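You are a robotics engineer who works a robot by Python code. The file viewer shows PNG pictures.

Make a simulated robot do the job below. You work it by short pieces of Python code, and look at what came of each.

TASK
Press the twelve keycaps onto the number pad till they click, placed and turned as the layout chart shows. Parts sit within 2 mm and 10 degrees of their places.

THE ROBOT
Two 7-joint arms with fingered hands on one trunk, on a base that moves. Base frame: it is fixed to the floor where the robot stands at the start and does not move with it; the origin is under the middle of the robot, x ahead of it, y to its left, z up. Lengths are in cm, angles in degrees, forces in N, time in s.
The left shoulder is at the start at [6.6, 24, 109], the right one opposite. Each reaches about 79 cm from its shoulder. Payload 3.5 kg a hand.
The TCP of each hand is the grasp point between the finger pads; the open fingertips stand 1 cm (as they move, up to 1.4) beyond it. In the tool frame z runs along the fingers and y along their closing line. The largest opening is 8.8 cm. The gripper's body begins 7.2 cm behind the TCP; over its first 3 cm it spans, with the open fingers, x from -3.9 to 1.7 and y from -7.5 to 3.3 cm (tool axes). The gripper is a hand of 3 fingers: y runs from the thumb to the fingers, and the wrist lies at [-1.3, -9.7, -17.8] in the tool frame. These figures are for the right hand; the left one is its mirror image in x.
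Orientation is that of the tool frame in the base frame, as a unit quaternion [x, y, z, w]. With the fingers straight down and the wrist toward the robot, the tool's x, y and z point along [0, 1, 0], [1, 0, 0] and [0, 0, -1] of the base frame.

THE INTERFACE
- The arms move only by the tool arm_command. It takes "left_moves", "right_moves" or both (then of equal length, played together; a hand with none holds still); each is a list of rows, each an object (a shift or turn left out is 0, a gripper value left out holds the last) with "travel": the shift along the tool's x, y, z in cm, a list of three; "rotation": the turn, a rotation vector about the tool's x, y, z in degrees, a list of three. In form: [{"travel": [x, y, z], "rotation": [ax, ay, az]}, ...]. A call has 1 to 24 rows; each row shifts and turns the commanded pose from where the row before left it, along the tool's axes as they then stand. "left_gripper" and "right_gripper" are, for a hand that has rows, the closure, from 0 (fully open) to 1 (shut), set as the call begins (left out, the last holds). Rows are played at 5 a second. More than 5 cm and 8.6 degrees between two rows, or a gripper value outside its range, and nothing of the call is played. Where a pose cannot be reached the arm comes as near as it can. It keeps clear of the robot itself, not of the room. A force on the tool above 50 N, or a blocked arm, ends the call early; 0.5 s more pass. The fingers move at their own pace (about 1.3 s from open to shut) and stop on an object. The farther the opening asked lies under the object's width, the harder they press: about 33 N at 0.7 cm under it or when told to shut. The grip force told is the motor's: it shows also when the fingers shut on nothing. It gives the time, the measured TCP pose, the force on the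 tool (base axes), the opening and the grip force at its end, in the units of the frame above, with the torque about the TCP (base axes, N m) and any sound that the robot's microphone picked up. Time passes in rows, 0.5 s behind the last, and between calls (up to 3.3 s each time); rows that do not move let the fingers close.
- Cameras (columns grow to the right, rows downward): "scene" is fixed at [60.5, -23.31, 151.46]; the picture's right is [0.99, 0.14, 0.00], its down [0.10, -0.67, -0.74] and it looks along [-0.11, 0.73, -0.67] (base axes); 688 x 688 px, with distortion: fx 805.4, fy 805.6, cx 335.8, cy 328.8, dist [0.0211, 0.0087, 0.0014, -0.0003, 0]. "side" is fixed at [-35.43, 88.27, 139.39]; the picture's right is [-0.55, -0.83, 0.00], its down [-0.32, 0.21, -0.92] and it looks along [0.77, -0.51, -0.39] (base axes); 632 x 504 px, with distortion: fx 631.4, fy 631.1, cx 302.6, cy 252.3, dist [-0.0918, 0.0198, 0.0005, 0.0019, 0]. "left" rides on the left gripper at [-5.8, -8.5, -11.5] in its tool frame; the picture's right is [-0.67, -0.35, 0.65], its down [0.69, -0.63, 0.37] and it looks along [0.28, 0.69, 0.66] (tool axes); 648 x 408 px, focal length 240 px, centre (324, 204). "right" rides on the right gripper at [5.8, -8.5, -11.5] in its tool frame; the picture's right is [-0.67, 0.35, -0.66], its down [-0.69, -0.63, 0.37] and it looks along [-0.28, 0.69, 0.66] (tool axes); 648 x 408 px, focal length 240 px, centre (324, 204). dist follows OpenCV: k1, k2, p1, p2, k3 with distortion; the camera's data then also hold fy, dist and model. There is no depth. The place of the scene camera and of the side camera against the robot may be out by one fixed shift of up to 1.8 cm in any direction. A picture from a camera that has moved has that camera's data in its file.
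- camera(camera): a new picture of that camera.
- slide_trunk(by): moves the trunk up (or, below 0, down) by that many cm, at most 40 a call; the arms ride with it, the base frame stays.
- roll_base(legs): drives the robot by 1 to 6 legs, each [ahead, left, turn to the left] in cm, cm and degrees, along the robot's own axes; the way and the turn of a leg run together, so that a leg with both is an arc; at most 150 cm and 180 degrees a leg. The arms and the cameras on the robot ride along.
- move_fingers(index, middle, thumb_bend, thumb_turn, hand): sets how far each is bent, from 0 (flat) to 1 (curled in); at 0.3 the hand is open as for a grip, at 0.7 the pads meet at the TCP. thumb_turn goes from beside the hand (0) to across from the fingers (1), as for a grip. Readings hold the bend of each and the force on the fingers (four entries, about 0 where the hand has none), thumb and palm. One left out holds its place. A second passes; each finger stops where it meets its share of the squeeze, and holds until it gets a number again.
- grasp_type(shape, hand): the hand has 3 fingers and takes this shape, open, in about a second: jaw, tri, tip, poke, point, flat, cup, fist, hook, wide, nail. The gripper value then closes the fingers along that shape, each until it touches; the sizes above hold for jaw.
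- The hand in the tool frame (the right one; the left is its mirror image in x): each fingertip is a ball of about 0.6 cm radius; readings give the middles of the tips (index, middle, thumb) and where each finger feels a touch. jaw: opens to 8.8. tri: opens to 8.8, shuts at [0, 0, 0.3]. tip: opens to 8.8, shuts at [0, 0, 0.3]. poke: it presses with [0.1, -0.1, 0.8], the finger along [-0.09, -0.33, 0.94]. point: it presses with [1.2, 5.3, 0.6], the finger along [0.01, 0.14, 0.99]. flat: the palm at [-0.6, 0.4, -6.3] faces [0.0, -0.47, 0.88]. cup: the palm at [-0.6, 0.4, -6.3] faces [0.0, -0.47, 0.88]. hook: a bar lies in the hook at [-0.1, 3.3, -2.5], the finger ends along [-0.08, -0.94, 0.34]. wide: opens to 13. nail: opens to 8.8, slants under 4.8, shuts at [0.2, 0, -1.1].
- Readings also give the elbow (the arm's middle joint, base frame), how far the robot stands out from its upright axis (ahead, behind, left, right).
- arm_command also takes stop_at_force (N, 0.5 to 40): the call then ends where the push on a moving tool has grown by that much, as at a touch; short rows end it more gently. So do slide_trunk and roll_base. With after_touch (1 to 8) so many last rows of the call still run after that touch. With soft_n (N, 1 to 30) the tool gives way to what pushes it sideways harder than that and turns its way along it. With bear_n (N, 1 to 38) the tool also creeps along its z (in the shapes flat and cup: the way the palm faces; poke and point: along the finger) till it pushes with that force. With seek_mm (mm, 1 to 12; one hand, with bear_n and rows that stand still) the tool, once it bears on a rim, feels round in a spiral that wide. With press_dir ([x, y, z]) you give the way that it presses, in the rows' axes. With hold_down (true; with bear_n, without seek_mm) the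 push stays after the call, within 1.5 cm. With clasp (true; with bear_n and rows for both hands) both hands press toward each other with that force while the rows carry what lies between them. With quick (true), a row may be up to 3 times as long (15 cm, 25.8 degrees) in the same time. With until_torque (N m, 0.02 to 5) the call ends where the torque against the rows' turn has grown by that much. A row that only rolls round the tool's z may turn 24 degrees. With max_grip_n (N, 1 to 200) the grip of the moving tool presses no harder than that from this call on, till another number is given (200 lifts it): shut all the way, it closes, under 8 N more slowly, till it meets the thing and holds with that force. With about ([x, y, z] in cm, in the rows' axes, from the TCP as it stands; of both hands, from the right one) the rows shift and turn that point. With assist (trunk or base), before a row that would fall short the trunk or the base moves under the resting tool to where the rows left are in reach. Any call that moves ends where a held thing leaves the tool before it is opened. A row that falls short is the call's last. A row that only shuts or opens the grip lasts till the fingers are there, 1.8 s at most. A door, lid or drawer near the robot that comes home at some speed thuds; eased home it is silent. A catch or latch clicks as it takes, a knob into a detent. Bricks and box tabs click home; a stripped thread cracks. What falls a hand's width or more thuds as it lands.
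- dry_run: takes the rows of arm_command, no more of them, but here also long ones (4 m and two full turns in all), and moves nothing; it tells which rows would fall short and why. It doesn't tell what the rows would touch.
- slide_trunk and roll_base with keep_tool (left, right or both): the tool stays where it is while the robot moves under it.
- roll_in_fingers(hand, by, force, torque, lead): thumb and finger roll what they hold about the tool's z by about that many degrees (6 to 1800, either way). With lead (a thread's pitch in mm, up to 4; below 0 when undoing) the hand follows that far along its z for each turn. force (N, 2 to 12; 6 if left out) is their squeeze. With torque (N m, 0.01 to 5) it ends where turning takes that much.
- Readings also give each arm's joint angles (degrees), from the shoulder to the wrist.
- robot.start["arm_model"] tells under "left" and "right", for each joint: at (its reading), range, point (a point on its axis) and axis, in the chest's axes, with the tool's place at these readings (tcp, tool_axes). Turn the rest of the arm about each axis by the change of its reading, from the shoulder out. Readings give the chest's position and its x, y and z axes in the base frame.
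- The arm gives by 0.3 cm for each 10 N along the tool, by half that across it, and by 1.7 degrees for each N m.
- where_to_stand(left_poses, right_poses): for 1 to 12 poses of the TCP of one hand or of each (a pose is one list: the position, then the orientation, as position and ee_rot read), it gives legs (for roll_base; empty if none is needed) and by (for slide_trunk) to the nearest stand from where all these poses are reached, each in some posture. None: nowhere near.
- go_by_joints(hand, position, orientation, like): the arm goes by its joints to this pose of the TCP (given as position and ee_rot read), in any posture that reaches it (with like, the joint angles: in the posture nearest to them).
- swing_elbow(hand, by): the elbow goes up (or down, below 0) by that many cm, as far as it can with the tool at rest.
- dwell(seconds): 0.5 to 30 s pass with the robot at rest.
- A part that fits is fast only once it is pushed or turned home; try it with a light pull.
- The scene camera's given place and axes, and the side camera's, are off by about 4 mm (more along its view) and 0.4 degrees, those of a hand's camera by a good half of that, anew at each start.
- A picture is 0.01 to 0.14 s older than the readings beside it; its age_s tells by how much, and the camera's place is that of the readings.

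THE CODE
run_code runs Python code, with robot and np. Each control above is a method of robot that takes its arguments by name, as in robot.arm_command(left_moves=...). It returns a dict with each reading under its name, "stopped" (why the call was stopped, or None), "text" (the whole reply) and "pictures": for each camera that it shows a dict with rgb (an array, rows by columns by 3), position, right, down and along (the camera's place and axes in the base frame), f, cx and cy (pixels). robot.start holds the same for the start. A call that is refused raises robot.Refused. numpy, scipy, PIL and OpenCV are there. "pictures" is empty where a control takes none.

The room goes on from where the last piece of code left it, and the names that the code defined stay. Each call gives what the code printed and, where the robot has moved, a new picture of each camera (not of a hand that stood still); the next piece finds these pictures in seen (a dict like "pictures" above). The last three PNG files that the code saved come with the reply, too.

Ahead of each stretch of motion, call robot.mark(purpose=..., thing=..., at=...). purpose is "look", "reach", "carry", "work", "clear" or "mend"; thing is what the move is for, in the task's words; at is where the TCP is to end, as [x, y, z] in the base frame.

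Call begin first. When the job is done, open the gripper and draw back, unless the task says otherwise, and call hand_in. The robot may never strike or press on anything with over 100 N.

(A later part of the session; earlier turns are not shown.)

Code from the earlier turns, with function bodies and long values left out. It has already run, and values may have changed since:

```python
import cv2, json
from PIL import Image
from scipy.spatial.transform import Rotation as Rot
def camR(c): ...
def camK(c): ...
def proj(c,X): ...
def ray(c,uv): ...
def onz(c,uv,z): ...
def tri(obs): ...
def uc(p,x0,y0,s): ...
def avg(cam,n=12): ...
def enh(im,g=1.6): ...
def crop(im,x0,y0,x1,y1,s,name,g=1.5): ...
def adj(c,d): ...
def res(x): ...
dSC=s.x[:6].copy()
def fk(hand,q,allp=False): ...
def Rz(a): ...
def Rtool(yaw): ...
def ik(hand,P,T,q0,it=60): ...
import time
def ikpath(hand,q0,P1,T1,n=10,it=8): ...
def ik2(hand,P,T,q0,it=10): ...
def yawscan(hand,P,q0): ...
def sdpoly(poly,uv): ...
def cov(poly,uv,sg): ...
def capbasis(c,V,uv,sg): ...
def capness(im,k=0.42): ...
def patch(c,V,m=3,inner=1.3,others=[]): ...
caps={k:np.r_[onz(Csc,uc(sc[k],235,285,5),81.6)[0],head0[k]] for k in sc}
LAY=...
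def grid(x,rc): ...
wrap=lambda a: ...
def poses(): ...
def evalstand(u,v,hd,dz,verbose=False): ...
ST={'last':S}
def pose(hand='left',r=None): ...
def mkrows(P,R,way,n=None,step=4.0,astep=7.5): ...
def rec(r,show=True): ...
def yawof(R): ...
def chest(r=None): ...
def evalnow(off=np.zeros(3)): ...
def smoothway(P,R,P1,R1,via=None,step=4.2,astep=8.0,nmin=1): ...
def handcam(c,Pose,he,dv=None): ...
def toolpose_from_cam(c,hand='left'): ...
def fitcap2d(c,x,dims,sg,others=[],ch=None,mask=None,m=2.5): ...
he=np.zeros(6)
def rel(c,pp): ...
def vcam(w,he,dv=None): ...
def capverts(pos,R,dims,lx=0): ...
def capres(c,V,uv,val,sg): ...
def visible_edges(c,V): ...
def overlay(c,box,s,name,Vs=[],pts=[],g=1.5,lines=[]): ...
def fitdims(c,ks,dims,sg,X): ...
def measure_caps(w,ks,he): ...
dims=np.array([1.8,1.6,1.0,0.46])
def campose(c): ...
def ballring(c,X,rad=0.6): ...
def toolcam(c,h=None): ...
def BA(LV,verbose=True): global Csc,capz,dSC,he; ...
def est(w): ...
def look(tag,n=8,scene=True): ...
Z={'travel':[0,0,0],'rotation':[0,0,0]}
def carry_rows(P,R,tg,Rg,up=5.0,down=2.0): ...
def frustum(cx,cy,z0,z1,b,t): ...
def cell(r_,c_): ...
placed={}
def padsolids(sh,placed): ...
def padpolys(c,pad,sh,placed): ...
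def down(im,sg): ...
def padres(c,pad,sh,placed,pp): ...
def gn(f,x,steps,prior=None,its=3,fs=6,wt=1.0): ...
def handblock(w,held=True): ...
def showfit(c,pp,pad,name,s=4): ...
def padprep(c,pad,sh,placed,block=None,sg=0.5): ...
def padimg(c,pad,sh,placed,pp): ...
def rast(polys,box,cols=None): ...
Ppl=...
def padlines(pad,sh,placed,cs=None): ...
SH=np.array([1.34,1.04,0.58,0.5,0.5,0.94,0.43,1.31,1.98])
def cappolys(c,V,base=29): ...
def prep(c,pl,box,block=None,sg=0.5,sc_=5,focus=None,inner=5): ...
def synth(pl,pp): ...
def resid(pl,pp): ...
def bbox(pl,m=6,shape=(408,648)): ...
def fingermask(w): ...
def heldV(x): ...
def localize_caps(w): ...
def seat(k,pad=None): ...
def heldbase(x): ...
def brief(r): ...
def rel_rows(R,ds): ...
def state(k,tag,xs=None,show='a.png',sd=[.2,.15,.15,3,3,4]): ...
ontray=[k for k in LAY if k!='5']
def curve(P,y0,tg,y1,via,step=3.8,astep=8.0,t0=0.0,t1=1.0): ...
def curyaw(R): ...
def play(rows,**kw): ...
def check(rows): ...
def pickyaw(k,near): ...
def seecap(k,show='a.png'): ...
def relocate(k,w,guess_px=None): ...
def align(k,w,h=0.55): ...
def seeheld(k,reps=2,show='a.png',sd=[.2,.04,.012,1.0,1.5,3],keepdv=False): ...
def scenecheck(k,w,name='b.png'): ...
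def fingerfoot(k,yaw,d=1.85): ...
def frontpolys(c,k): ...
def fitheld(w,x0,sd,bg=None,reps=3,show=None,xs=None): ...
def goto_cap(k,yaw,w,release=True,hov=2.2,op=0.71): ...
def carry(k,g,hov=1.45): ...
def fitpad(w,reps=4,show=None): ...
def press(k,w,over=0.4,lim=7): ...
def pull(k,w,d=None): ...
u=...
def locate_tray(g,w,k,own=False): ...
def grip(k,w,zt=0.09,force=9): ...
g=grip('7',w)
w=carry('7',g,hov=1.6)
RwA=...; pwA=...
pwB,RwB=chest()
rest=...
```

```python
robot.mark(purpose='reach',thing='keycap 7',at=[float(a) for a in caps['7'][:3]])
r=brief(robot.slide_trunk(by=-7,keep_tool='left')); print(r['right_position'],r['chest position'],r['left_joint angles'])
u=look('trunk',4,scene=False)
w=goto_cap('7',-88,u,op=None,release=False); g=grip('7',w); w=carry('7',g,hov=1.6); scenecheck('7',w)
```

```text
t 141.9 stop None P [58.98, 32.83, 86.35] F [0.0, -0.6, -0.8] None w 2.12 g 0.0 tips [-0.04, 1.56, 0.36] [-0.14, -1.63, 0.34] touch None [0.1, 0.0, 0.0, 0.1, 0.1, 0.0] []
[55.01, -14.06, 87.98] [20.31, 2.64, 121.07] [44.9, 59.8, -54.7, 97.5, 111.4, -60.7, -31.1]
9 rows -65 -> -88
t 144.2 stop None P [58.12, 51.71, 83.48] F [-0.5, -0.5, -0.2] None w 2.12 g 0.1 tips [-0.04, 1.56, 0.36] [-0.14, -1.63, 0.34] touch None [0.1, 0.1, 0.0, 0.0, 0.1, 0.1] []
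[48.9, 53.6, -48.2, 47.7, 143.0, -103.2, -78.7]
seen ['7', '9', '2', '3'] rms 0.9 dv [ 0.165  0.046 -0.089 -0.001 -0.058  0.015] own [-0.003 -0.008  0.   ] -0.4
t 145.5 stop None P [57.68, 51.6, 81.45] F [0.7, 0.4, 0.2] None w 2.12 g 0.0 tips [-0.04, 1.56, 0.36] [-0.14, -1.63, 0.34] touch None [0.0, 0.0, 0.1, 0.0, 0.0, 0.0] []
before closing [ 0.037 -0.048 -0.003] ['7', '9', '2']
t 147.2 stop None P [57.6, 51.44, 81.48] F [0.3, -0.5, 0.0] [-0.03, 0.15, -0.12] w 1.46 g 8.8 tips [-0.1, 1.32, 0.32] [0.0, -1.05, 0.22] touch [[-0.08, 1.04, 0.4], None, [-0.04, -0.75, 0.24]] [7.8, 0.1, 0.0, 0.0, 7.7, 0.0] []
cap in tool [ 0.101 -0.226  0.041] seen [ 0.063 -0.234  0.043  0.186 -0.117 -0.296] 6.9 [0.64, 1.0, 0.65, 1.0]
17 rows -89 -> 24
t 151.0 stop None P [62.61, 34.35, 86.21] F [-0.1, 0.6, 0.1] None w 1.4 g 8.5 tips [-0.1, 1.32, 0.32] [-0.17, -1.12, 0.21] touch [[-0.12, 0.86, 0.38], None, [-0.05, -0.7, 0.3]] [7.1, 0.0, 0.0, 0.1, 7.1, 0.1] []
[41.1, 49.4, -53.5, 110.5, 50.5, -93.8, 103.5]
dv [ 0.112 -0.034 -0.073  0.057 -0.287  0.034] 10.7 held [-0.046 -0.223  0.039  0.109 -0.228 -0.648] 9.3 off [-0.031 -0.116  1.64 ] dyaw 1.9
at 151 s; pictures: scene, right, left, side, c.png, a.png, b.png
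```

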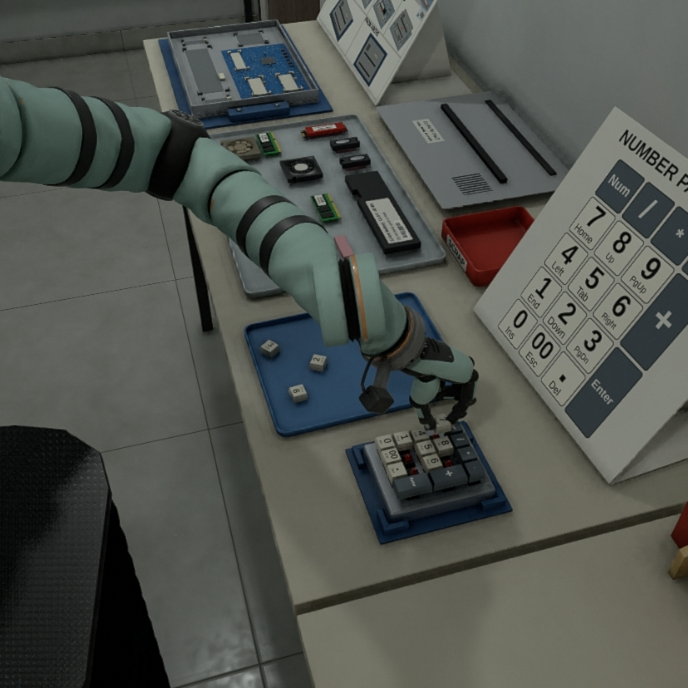

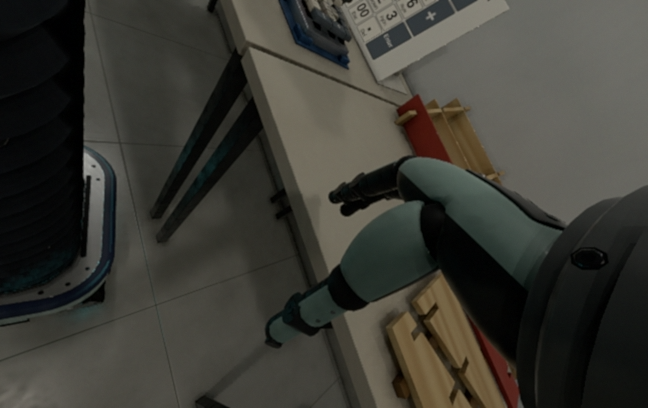

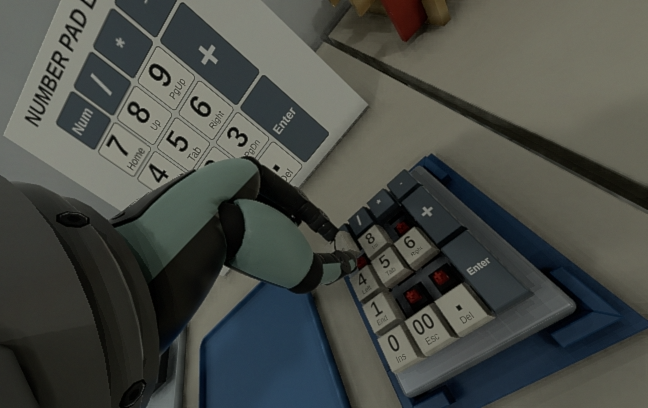

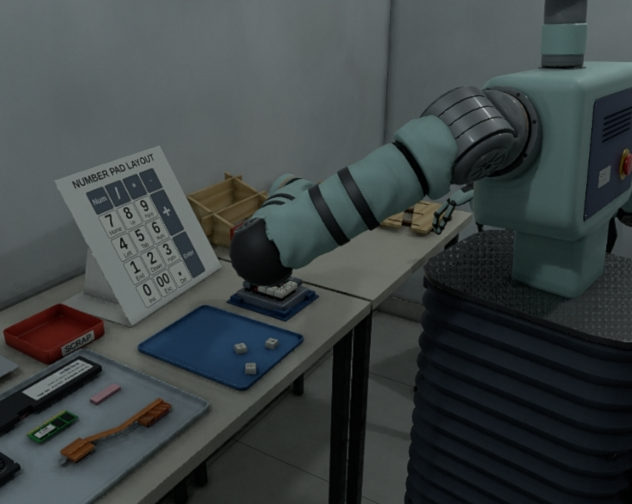

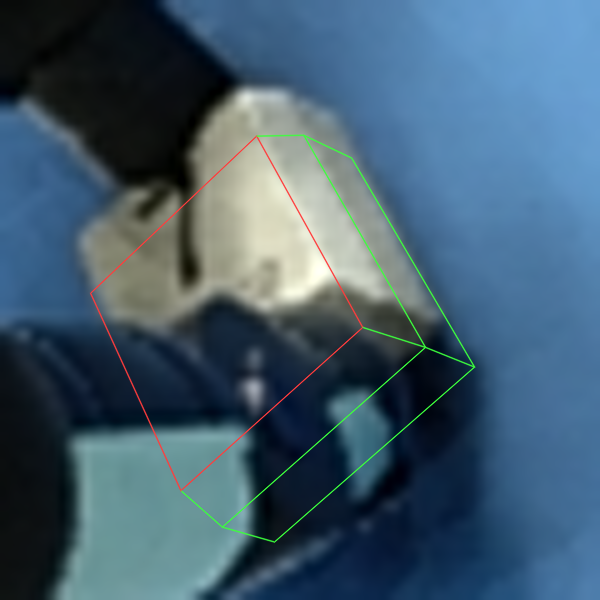

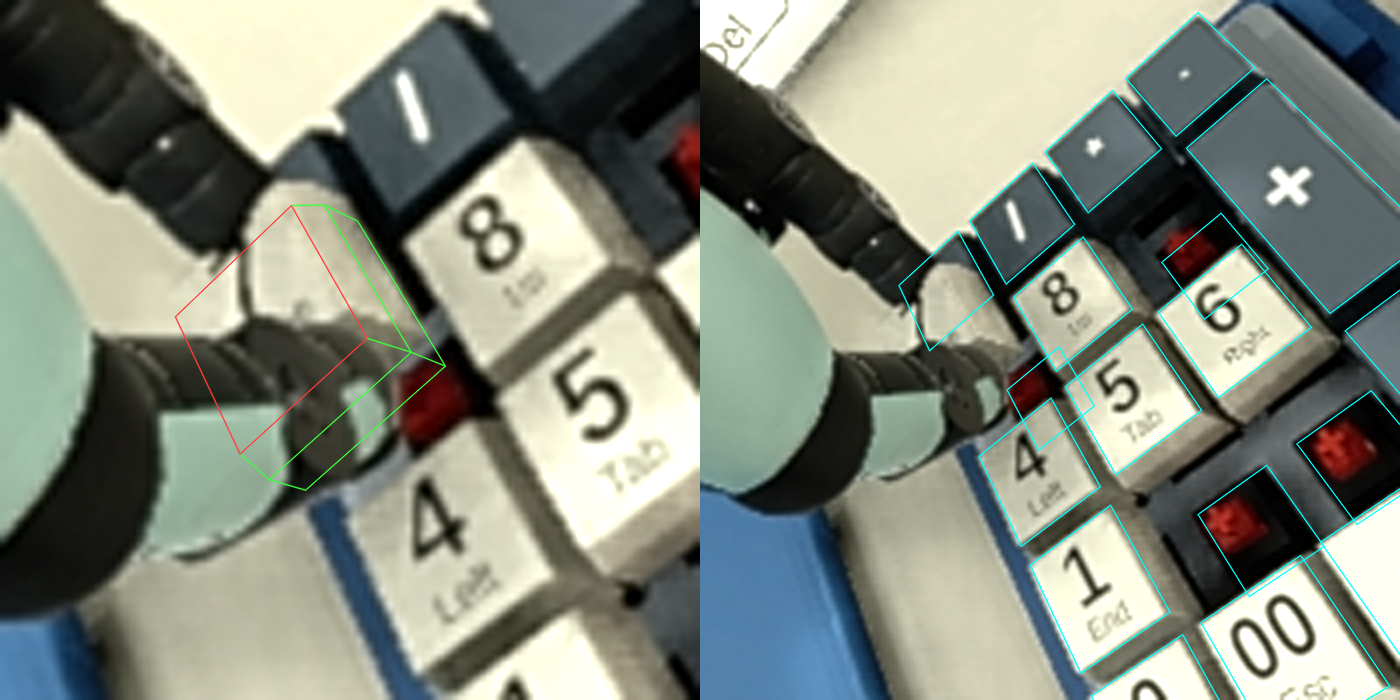

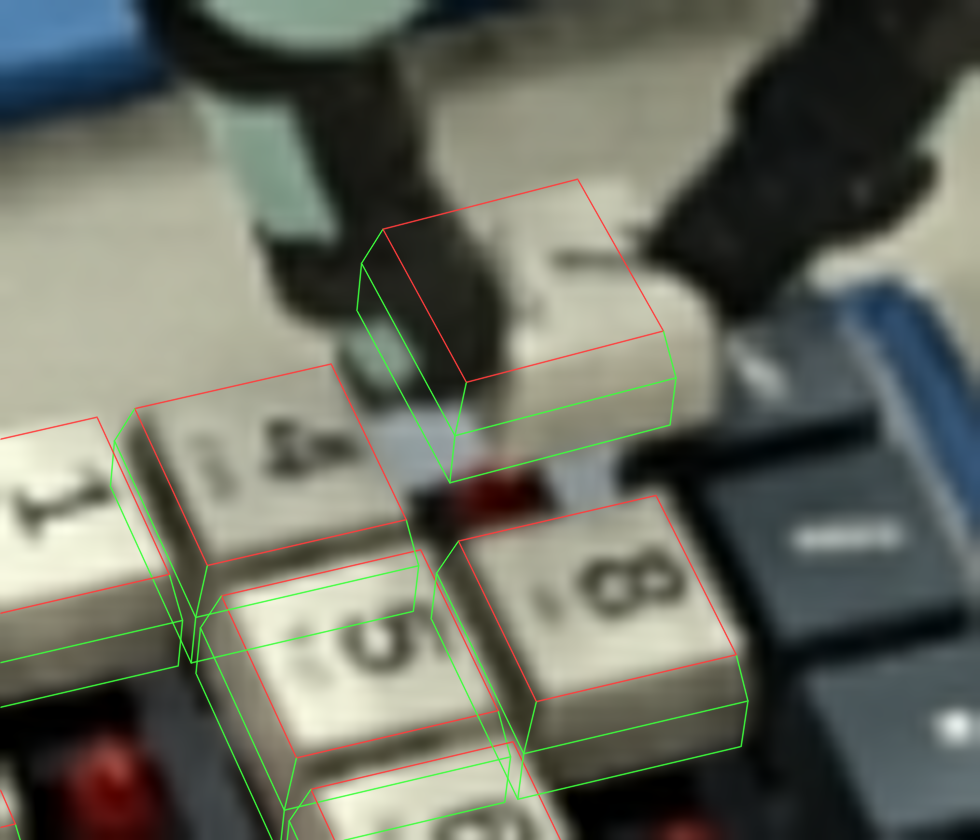

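```python
def touchy(r):
    t=r.get('left_touch'); return 0.5*(t[0][1]+t[2][1]) if t and t[0] and t[2] else 0.05
x0=np.r_[0.05,touchy(g['r']),0.065,0,0,0]
x,e,_=fitheld(g,x0,[.2,.2,.02,1,1,3],reps=5,show='c.png'); print(x,e); ST['x0']=np.r_[x[:2],0.065,0,0,0]
def refit(k,w,sd=[.2,.05,.015,1.0,1.5,3],show='a.png',pad=True):
    if pad: dv,ep=fitpad(w); print('dv',dv,round(float(ep),1))
    x,e,_=fitheld(w,ST['x0'].copy(),sd,w['bg'],reps=5); P,R=est(w); w['x']=x
    w['off']=P+R@heldbase(x)-seat(k); w['dyaw']=(yawof(R)-x[5]-Ppl[3]+45)%90-45
    print('held',x,round(float(e),1),'off',Rz(-Ppl[3])@w['off'],'dyaw',round(w['dyaw'],1),'tool above keys',round(P[2]-Ppl[2]-SH[8],2))
    c=vcam(w,he,w['dv']); V=heldV(x)@R.T+P
    _=overlay(c,(300,205,420,325),8,show,[V],lines=[V_[[0,1,2,3,0]]@Rz(Ppl[3]).T+Ppl[:3] for g_ in padsolids(SH,placed) for m,V_,F in g_ if m in'fw'],g=2.2)
refit('7',w); scenecheck('7',w)
```

```text
[0.072 0.219 0.074 0.442 0.641 2.18 ] 4.067582
dv [ 0.126 -0.089 -0.054  0.041 -0.07   0.25 ] 5.6
held [-0.031  0.129  0.077  0.639 -0.177 -1.228] 4.8 off [ 0.297 -0.147  1.623] dyaw 2.7 tool above keys 1.7
at 151 s; pictures: c.png, a.png, b.png
```

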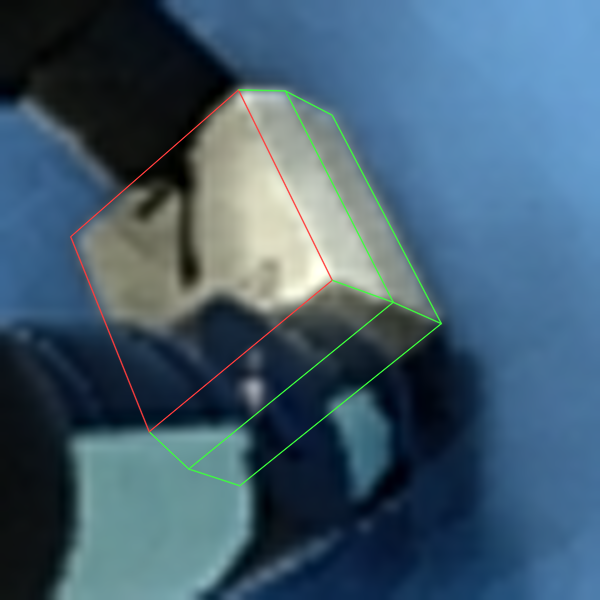

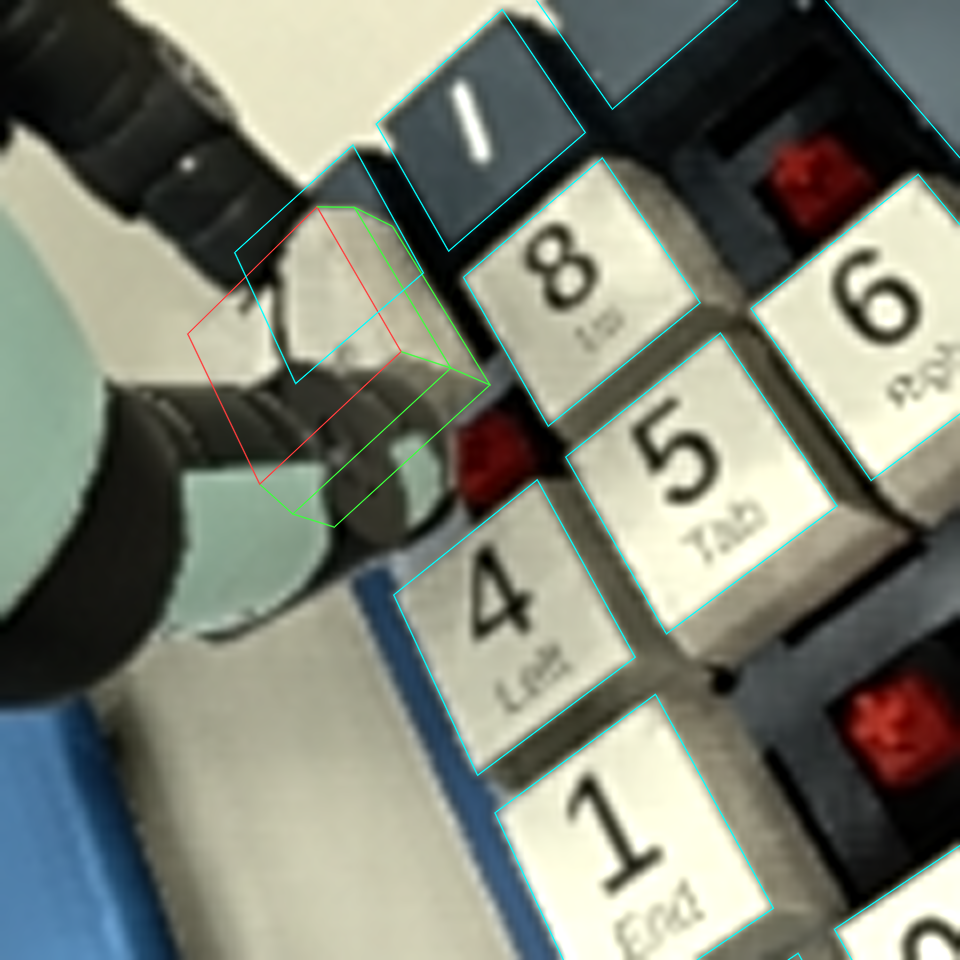

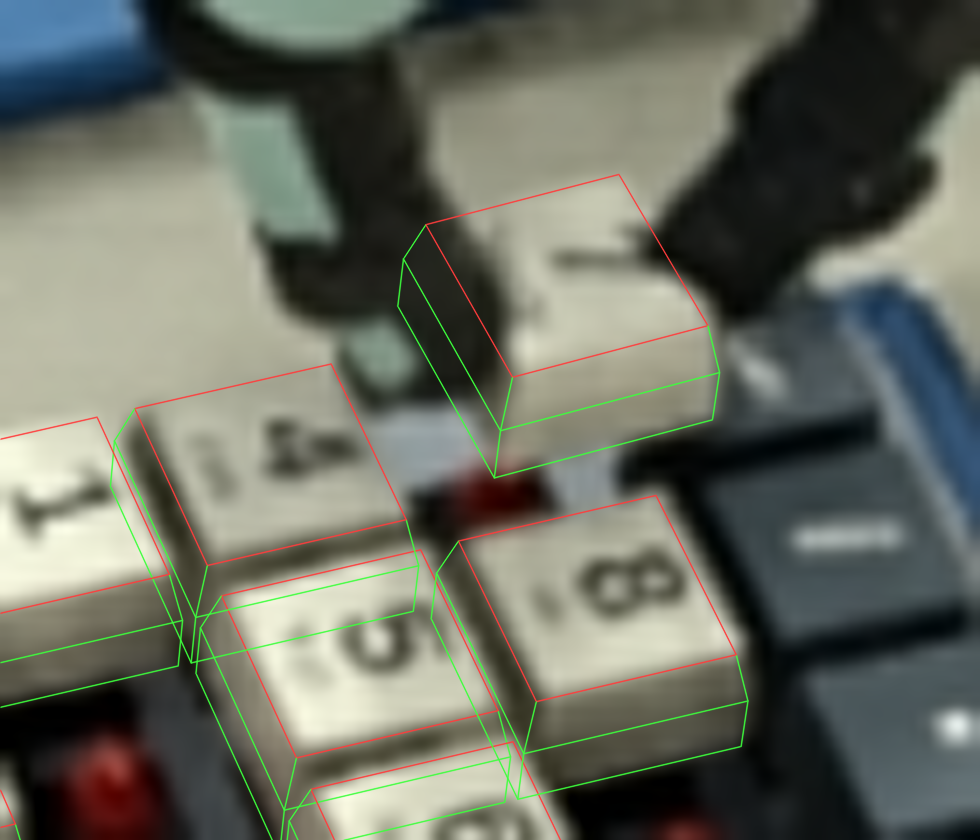

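```python
ST['x0'][:2]=w['x'][:2]
def align2(k,w,h):
    P,R=est(w); Rg=Rtool(yawof(R)-w['dyaw']*0.8); tg=seat(k)+[0,0,h]-Rg@heldbase(w['x'])
    robot.mark(purpose='carry',thing='keycap '+k,at=[float(a) for a in tg-[0,0,0.25]])
    play(mkrows(P,R,[(tg+[0,0,0.4*(P[2]-tg[2])],Rg,1),(tg,Rg,1)]),stop_at_force=3)
    u=look('over pad '+k,10); u['dv']=w['dv'].copy(); refit(k,u); scenecheck(k,u); return u
w=align2('7',w,1.15)
```

```text
t 151.7 stop None P [62.32, 34.35, 85.68] F [-0.4, -0.2, -0.8] None w 1.4 g 8.5 tips [-0.1, 1.32, 0.32] [-0.17, -1.12, 0.21] touch [[-0.16, 0.89, 0.44], None, [-0.09, -0.71, 0.27]] [7.1, 0.0, 0.0, 0.0, 7.1, 0.1] []
dv [ 0.074 -0.066 -0.122 -0.162  0.136  0.381] 13.3
held [-0.027  0.106  0.065  0.893 -1.257 -0.501] 5.5 off [ 0.136 -0.013  1.25 ] dyaw -0.2 tool above keys 1.32
at 152 s; pictures: scene, left, side, a.png, b.png
```

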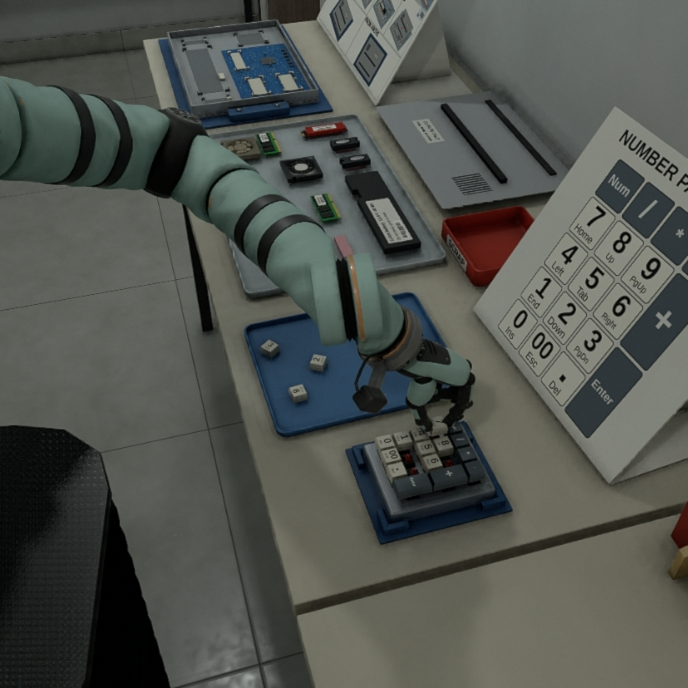

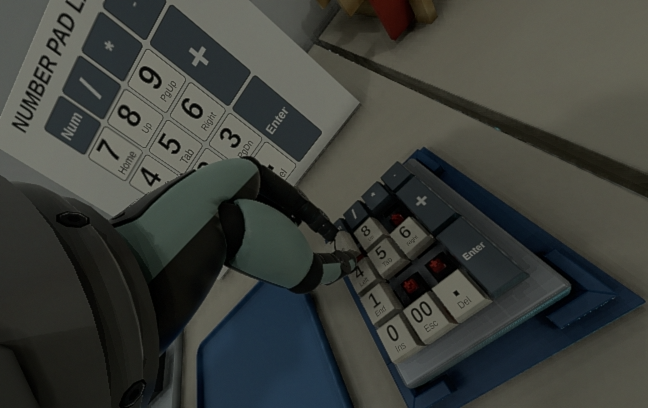

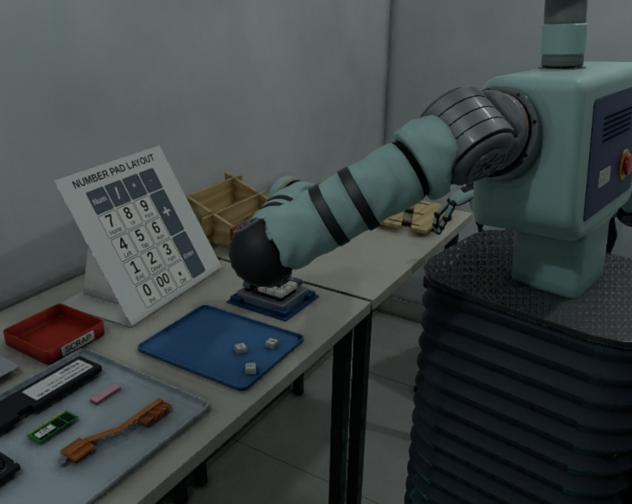

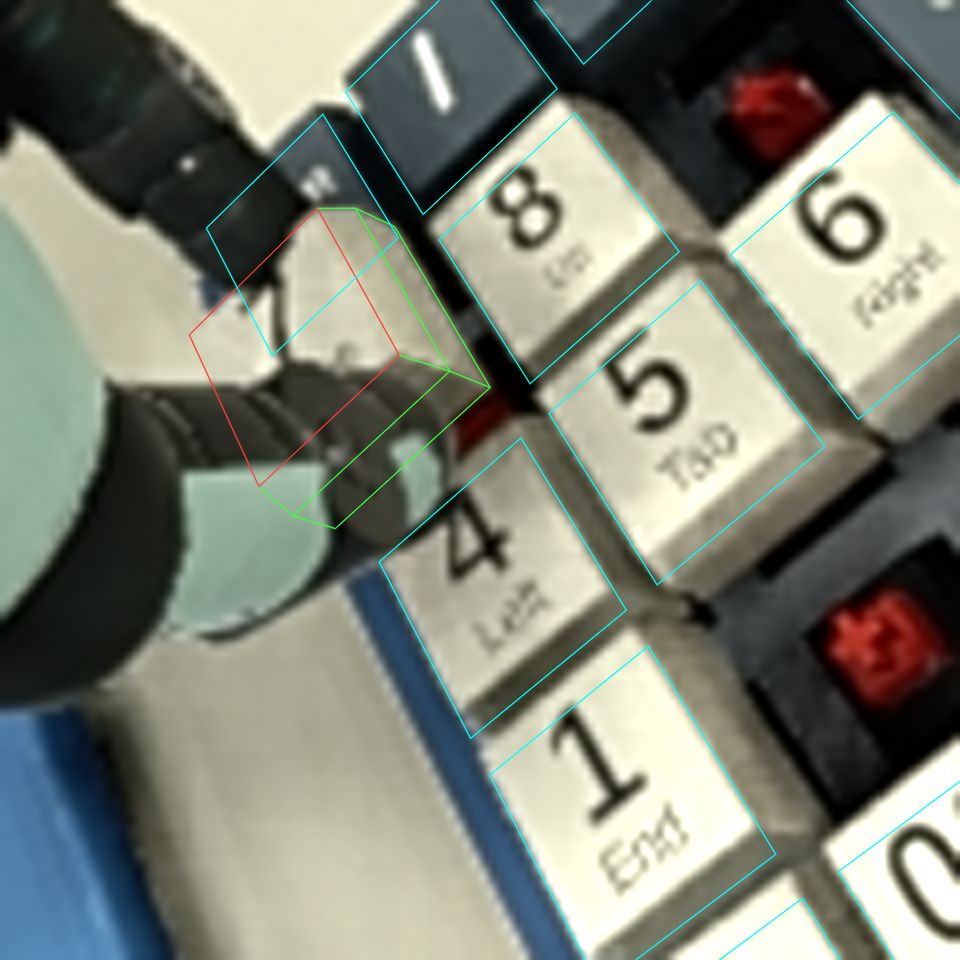

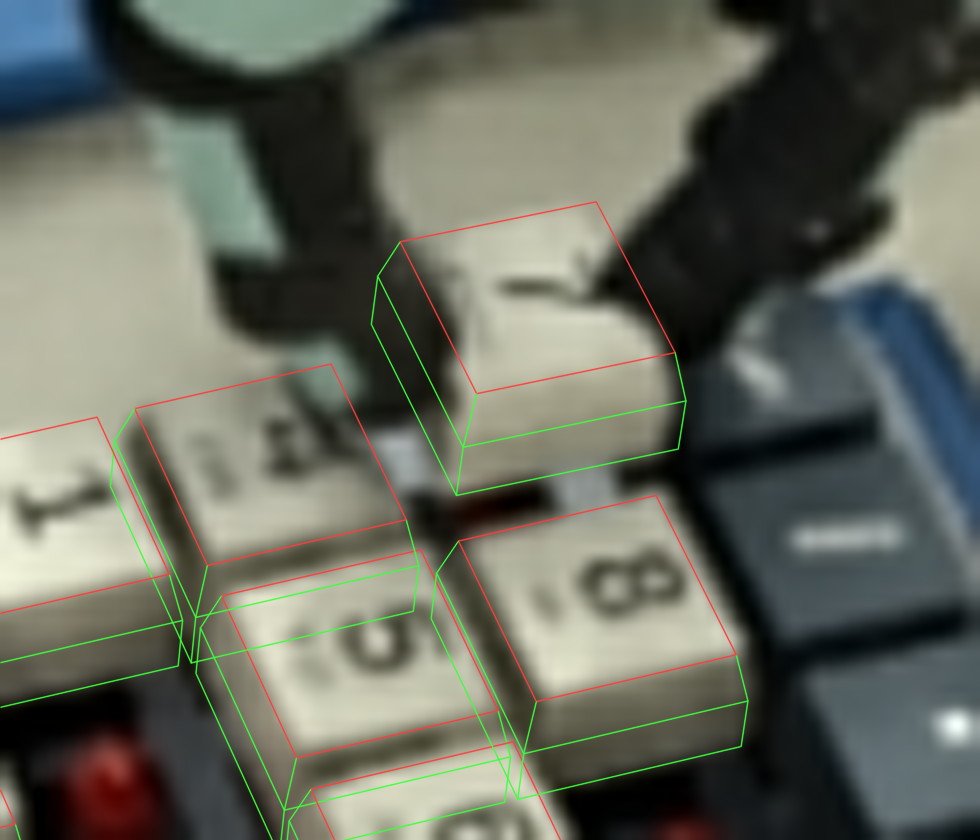

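```python
def fitpad(w,reps=4,show=None,pl_=None):
    blk=handblock(w)|fingermask(w); dv=w['dv'].copy(); pl_=placed if pl_ is None else pl_
    f=lambda d:padpolys(vcam(w,he,d),Ppl,SH,pl_)
    cb=dict(w['left'],rgb=cv2.GaussianBlur(w['left']['rgb'].astype(np.float32),(0,0),1.5))
    for rep in range(2):
        pl=f(dv); pp=prep(cb,pl,bbox(pl),blk,1.6,sc_=40,inner=9)
        t,e,H=gn(lambda t:resid(f(np.r_[t,0,0,0]),pp),dv[:3],[.05,.05,.05],prior=(np.array([.03,-.13,-.07]),np.array([.12,.12,.08])),its=2,wt=0.05,fs=15); dv=np.r_[t,0,0,0]
    for rep in range(7):
        pl=f(dv); pp=prep(w['left'],pl,bbox(pl),blk,0.5,sc_=6); old=dv
        dv,e,H=gn(lambda d:resid(f(d),pp),dv,[.02,.02,.02,.2,.2,.2],prior=(np.array([.03,-.13,-.07,0,-.1,0]),np.array([.12,.12,.08,.1,.1,.15])),its=2,wt=0.1)
        if np.abs(dv-old)[:3].max()<0.006: break
    w['dv']=dv; w['bg']=f(dv); k=w['tag'].split()[-1]
    w['front']=frontpolys(vcam(w,he,dv),k) if k in LAY else []
    return dv,e
t0=time.time(); refit('7',w); scenecheck('7',w); print(time.time()-t0)
```

```text
dv [-0.102 -0.153 -0.116  0.009  0.04   0.313] 6.1
held [-0.028  0.099  0.063  0.69  -1.251 -0.318] 4.7 off [-0.061 -0.018  1.258] dyaw -0.4 tool above keys 1.32
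15.28562045097351
at 152 s; pictures: a.png, b.png
```

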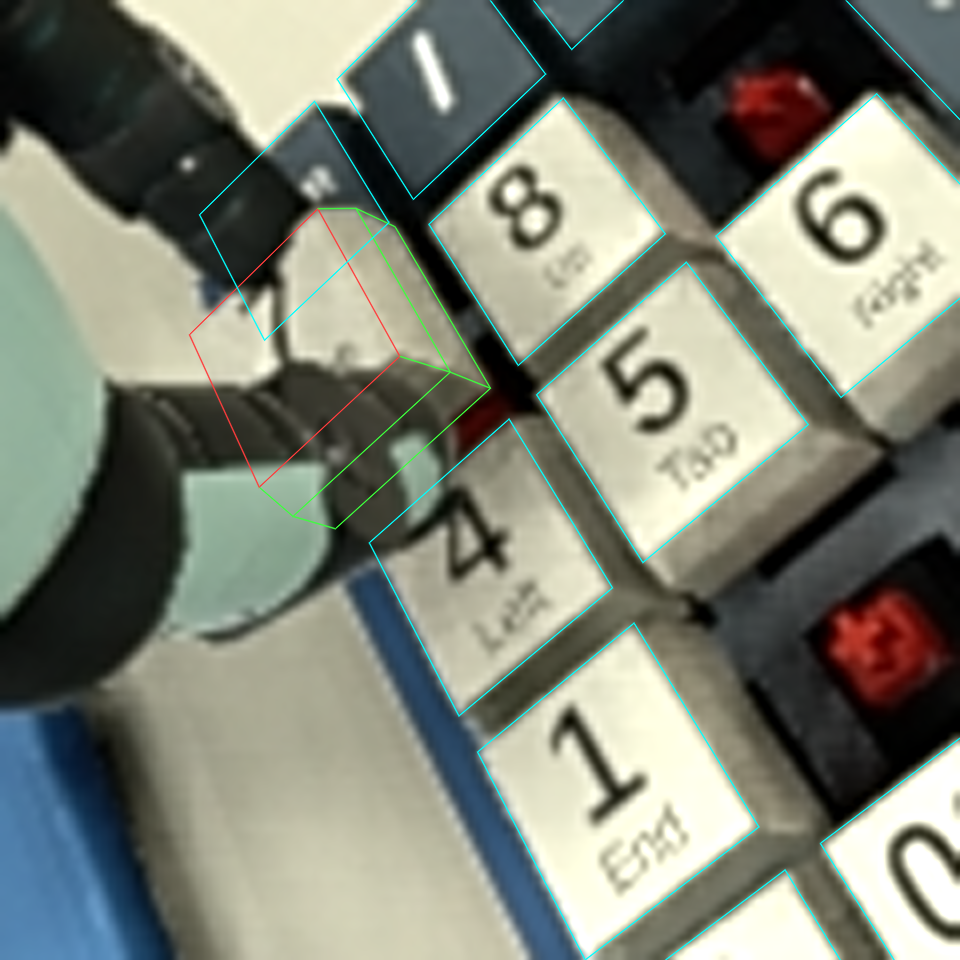

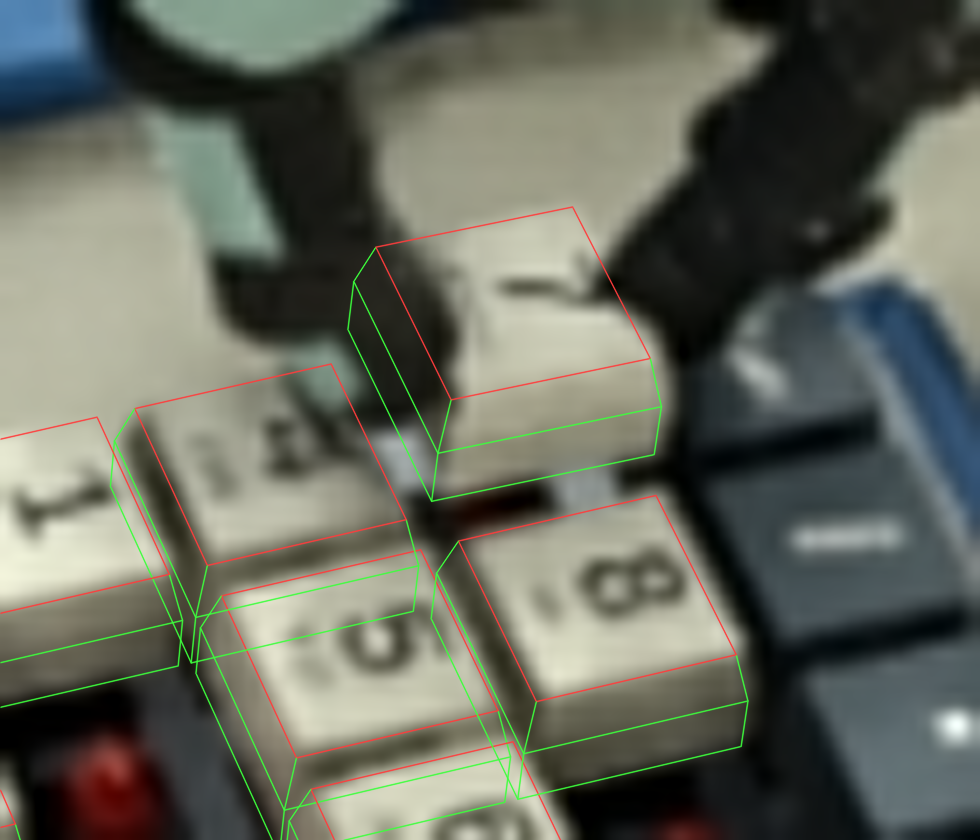

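```python
def lower(k,w,corr=None,to=0.88):
    P,R=est(w); d=P[2]-Ppl[2]-SH[8]-to; n=int(np.ceil(d/0.09))
    c=-w['off'][:2]*0.8 if corr is None else (Rz(Ppl[3])@np.r_[corr,0])[:2]
    r=brief(robot.arm_command(left_moves=rel_rows(R,[[c[0],c[1],-d/n]]+[[0,0,-d/n]]*(n-1)),stop_at_force=2.5))
    u=look('over pad '+k,10); refit(k,u); scenecheck(k,u); return u
w=lower('7',w,corr=[0.03,-0.02])
```

```text
t 153.2 stop None P [62.5, 34.28, 85.36] F [0.9, 0.9, 1.7] None w 1.41 g 8.8 tips [-0.1, 1.32, 0.32] [-0.17, -1.12, 0.21] touch [[-0.19, 1.04, 0.4], None, [-0.12, -0.69, 0.29]] [8.2, 0.0, 0.0, 0.0, 7.3, 0.0] []
dv [-0.034 -0.203  0.049  0.037 -0.179  0.167] 5.9
held [-0.025  0.125  0.076  1.125  0.023 -0.787] 5.5 off [ 0.029 -0.043  0.853] dyaw 0.0 tool above keys 0.93
at 153 s; pictures: scene, left, side, a.png, b.png
```

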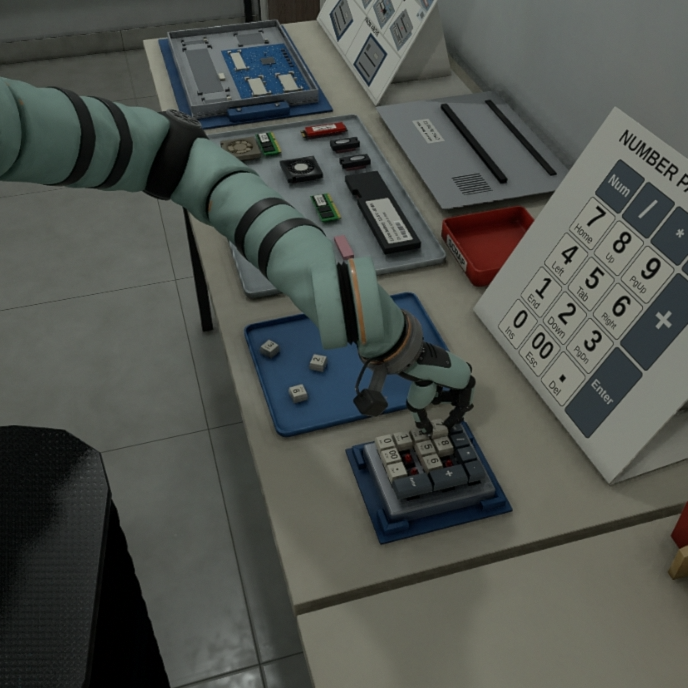

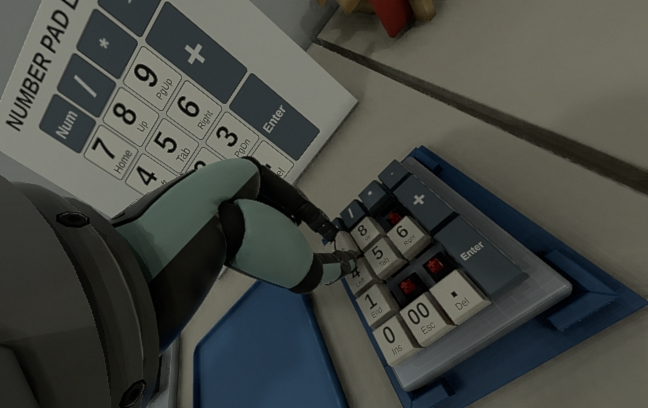

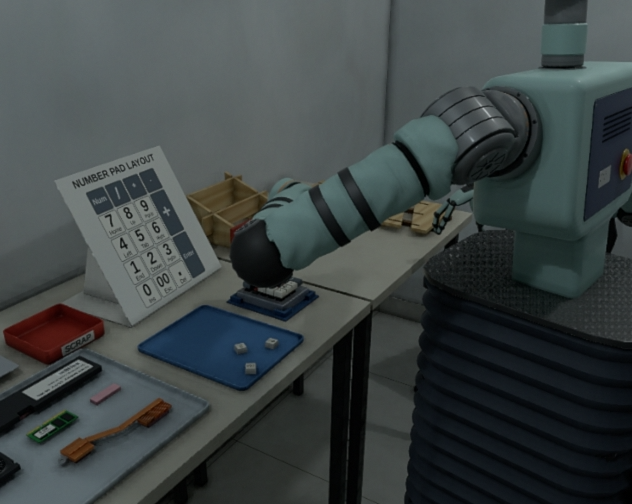

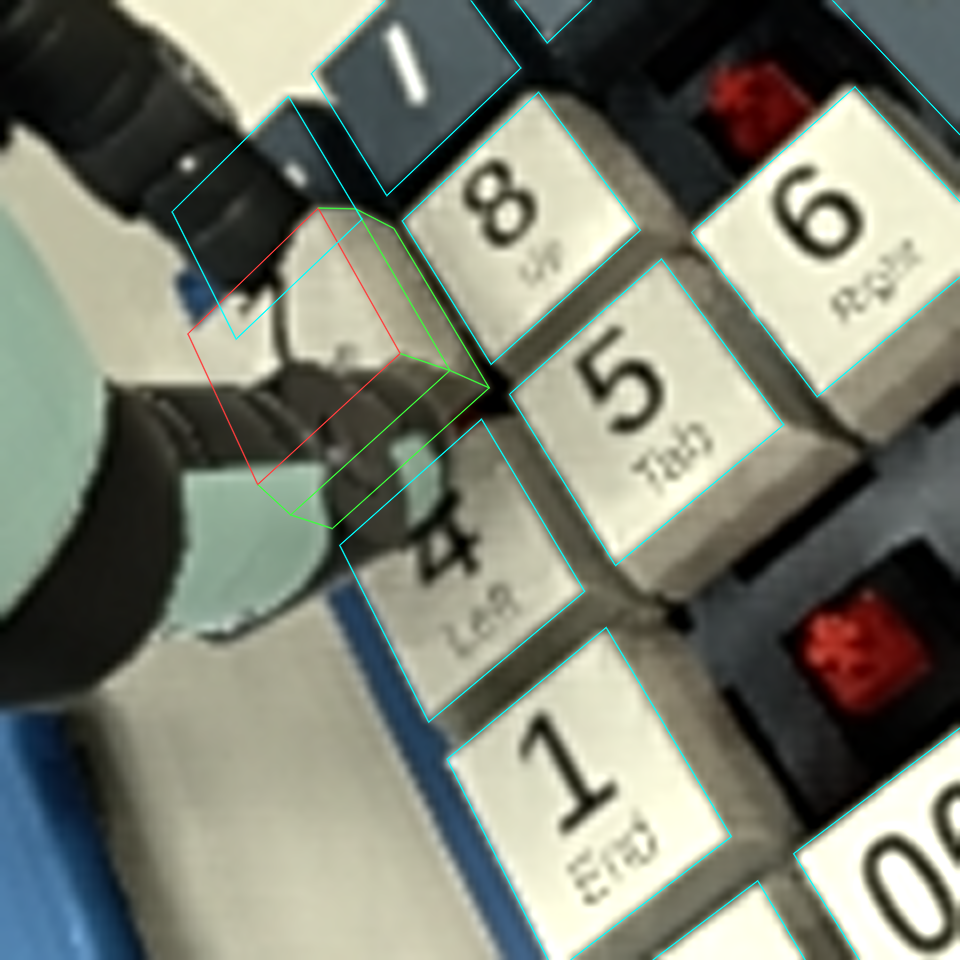

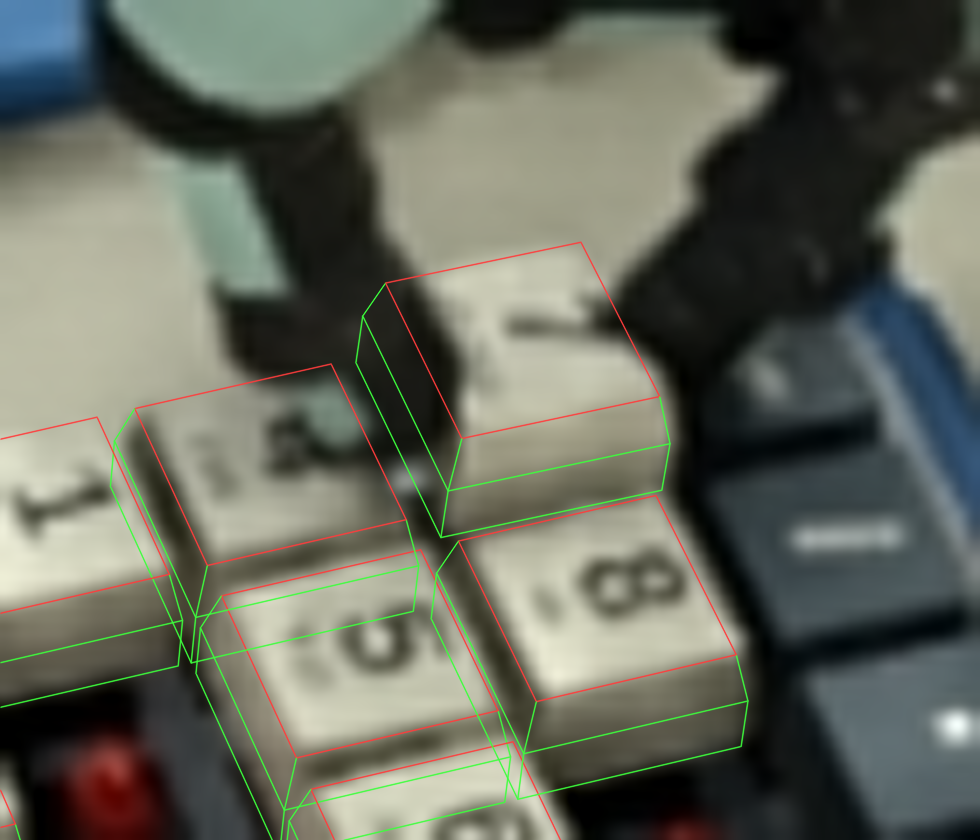

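```python
def letgo(k,w):
    P,R=est(w)
    robot.mark(purpose='carry',thing='keycap '+k,at=[float(a) for a in P])
    r=brief(robot.arm_command(left_moves=rel_rows(R,[[0,0,0],[0,0,0.05],[0,0,0.65]]),left_gripper=0.78))
    return resting(k)
def resting(k,z0=0.2):
    u=look('resting '+k,10); fitpad(u,pl_=dict(placed,**{k:z0})); c=vcam(u,he,u['dv']); u['bg']=padpolys(c,Ppl,SH,placed)
    P,R=est(u); top=seat(k)+[0,0,1+z0]; x0=np.r_[R.T@(top-P),0,0,0]; cs=adj(u['scene'],dSC)
    p=np.round(proj(cs,seat(k))[0]).astype(int); q=np.round(proj(c,top)[0]).astype(int)
    V=[capverts(seat(k)+[0,0,1],Rz(Ppl[3]),dims)]
    a=np.hstack([overlay(cs,(p[0]-25,p[1]-30,p[0]+25,p[1]+20),14,None,Vs,g=2) for Vs in([],V)])
    b=np.hstack([overlay(c,(q[0]-35,q[1]-35,q[0]+35,q[1]+35),10,None,Vs,g=2.2) for Vs in([],V)])
    Image.fromarray(np.vstack([a,b])).save('a.png'); print('tool above keys',round(P[2]-Ppl[2]-SH[8],2),'tool off',Rz(-Ppl[3])@(P-seat(k)))
    return u
w=letgo('7',w)
```

```text
t 154.7 stop None P [62.36, 34.23, 86.02] F [0.0, 0.9, 0.0] None w 2.0 g 0.1 tips [0.0, 1.6, 0.29] [-0.11, -1.47, 0.16] touch None [0.0, 0.1, 0.1, 0.0, 0.1, 0.0] []
tool above keys 1.57 tool off [-0.22   0.032  2.571]
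at 155 s; pictures: scene, left, side, a.png
```

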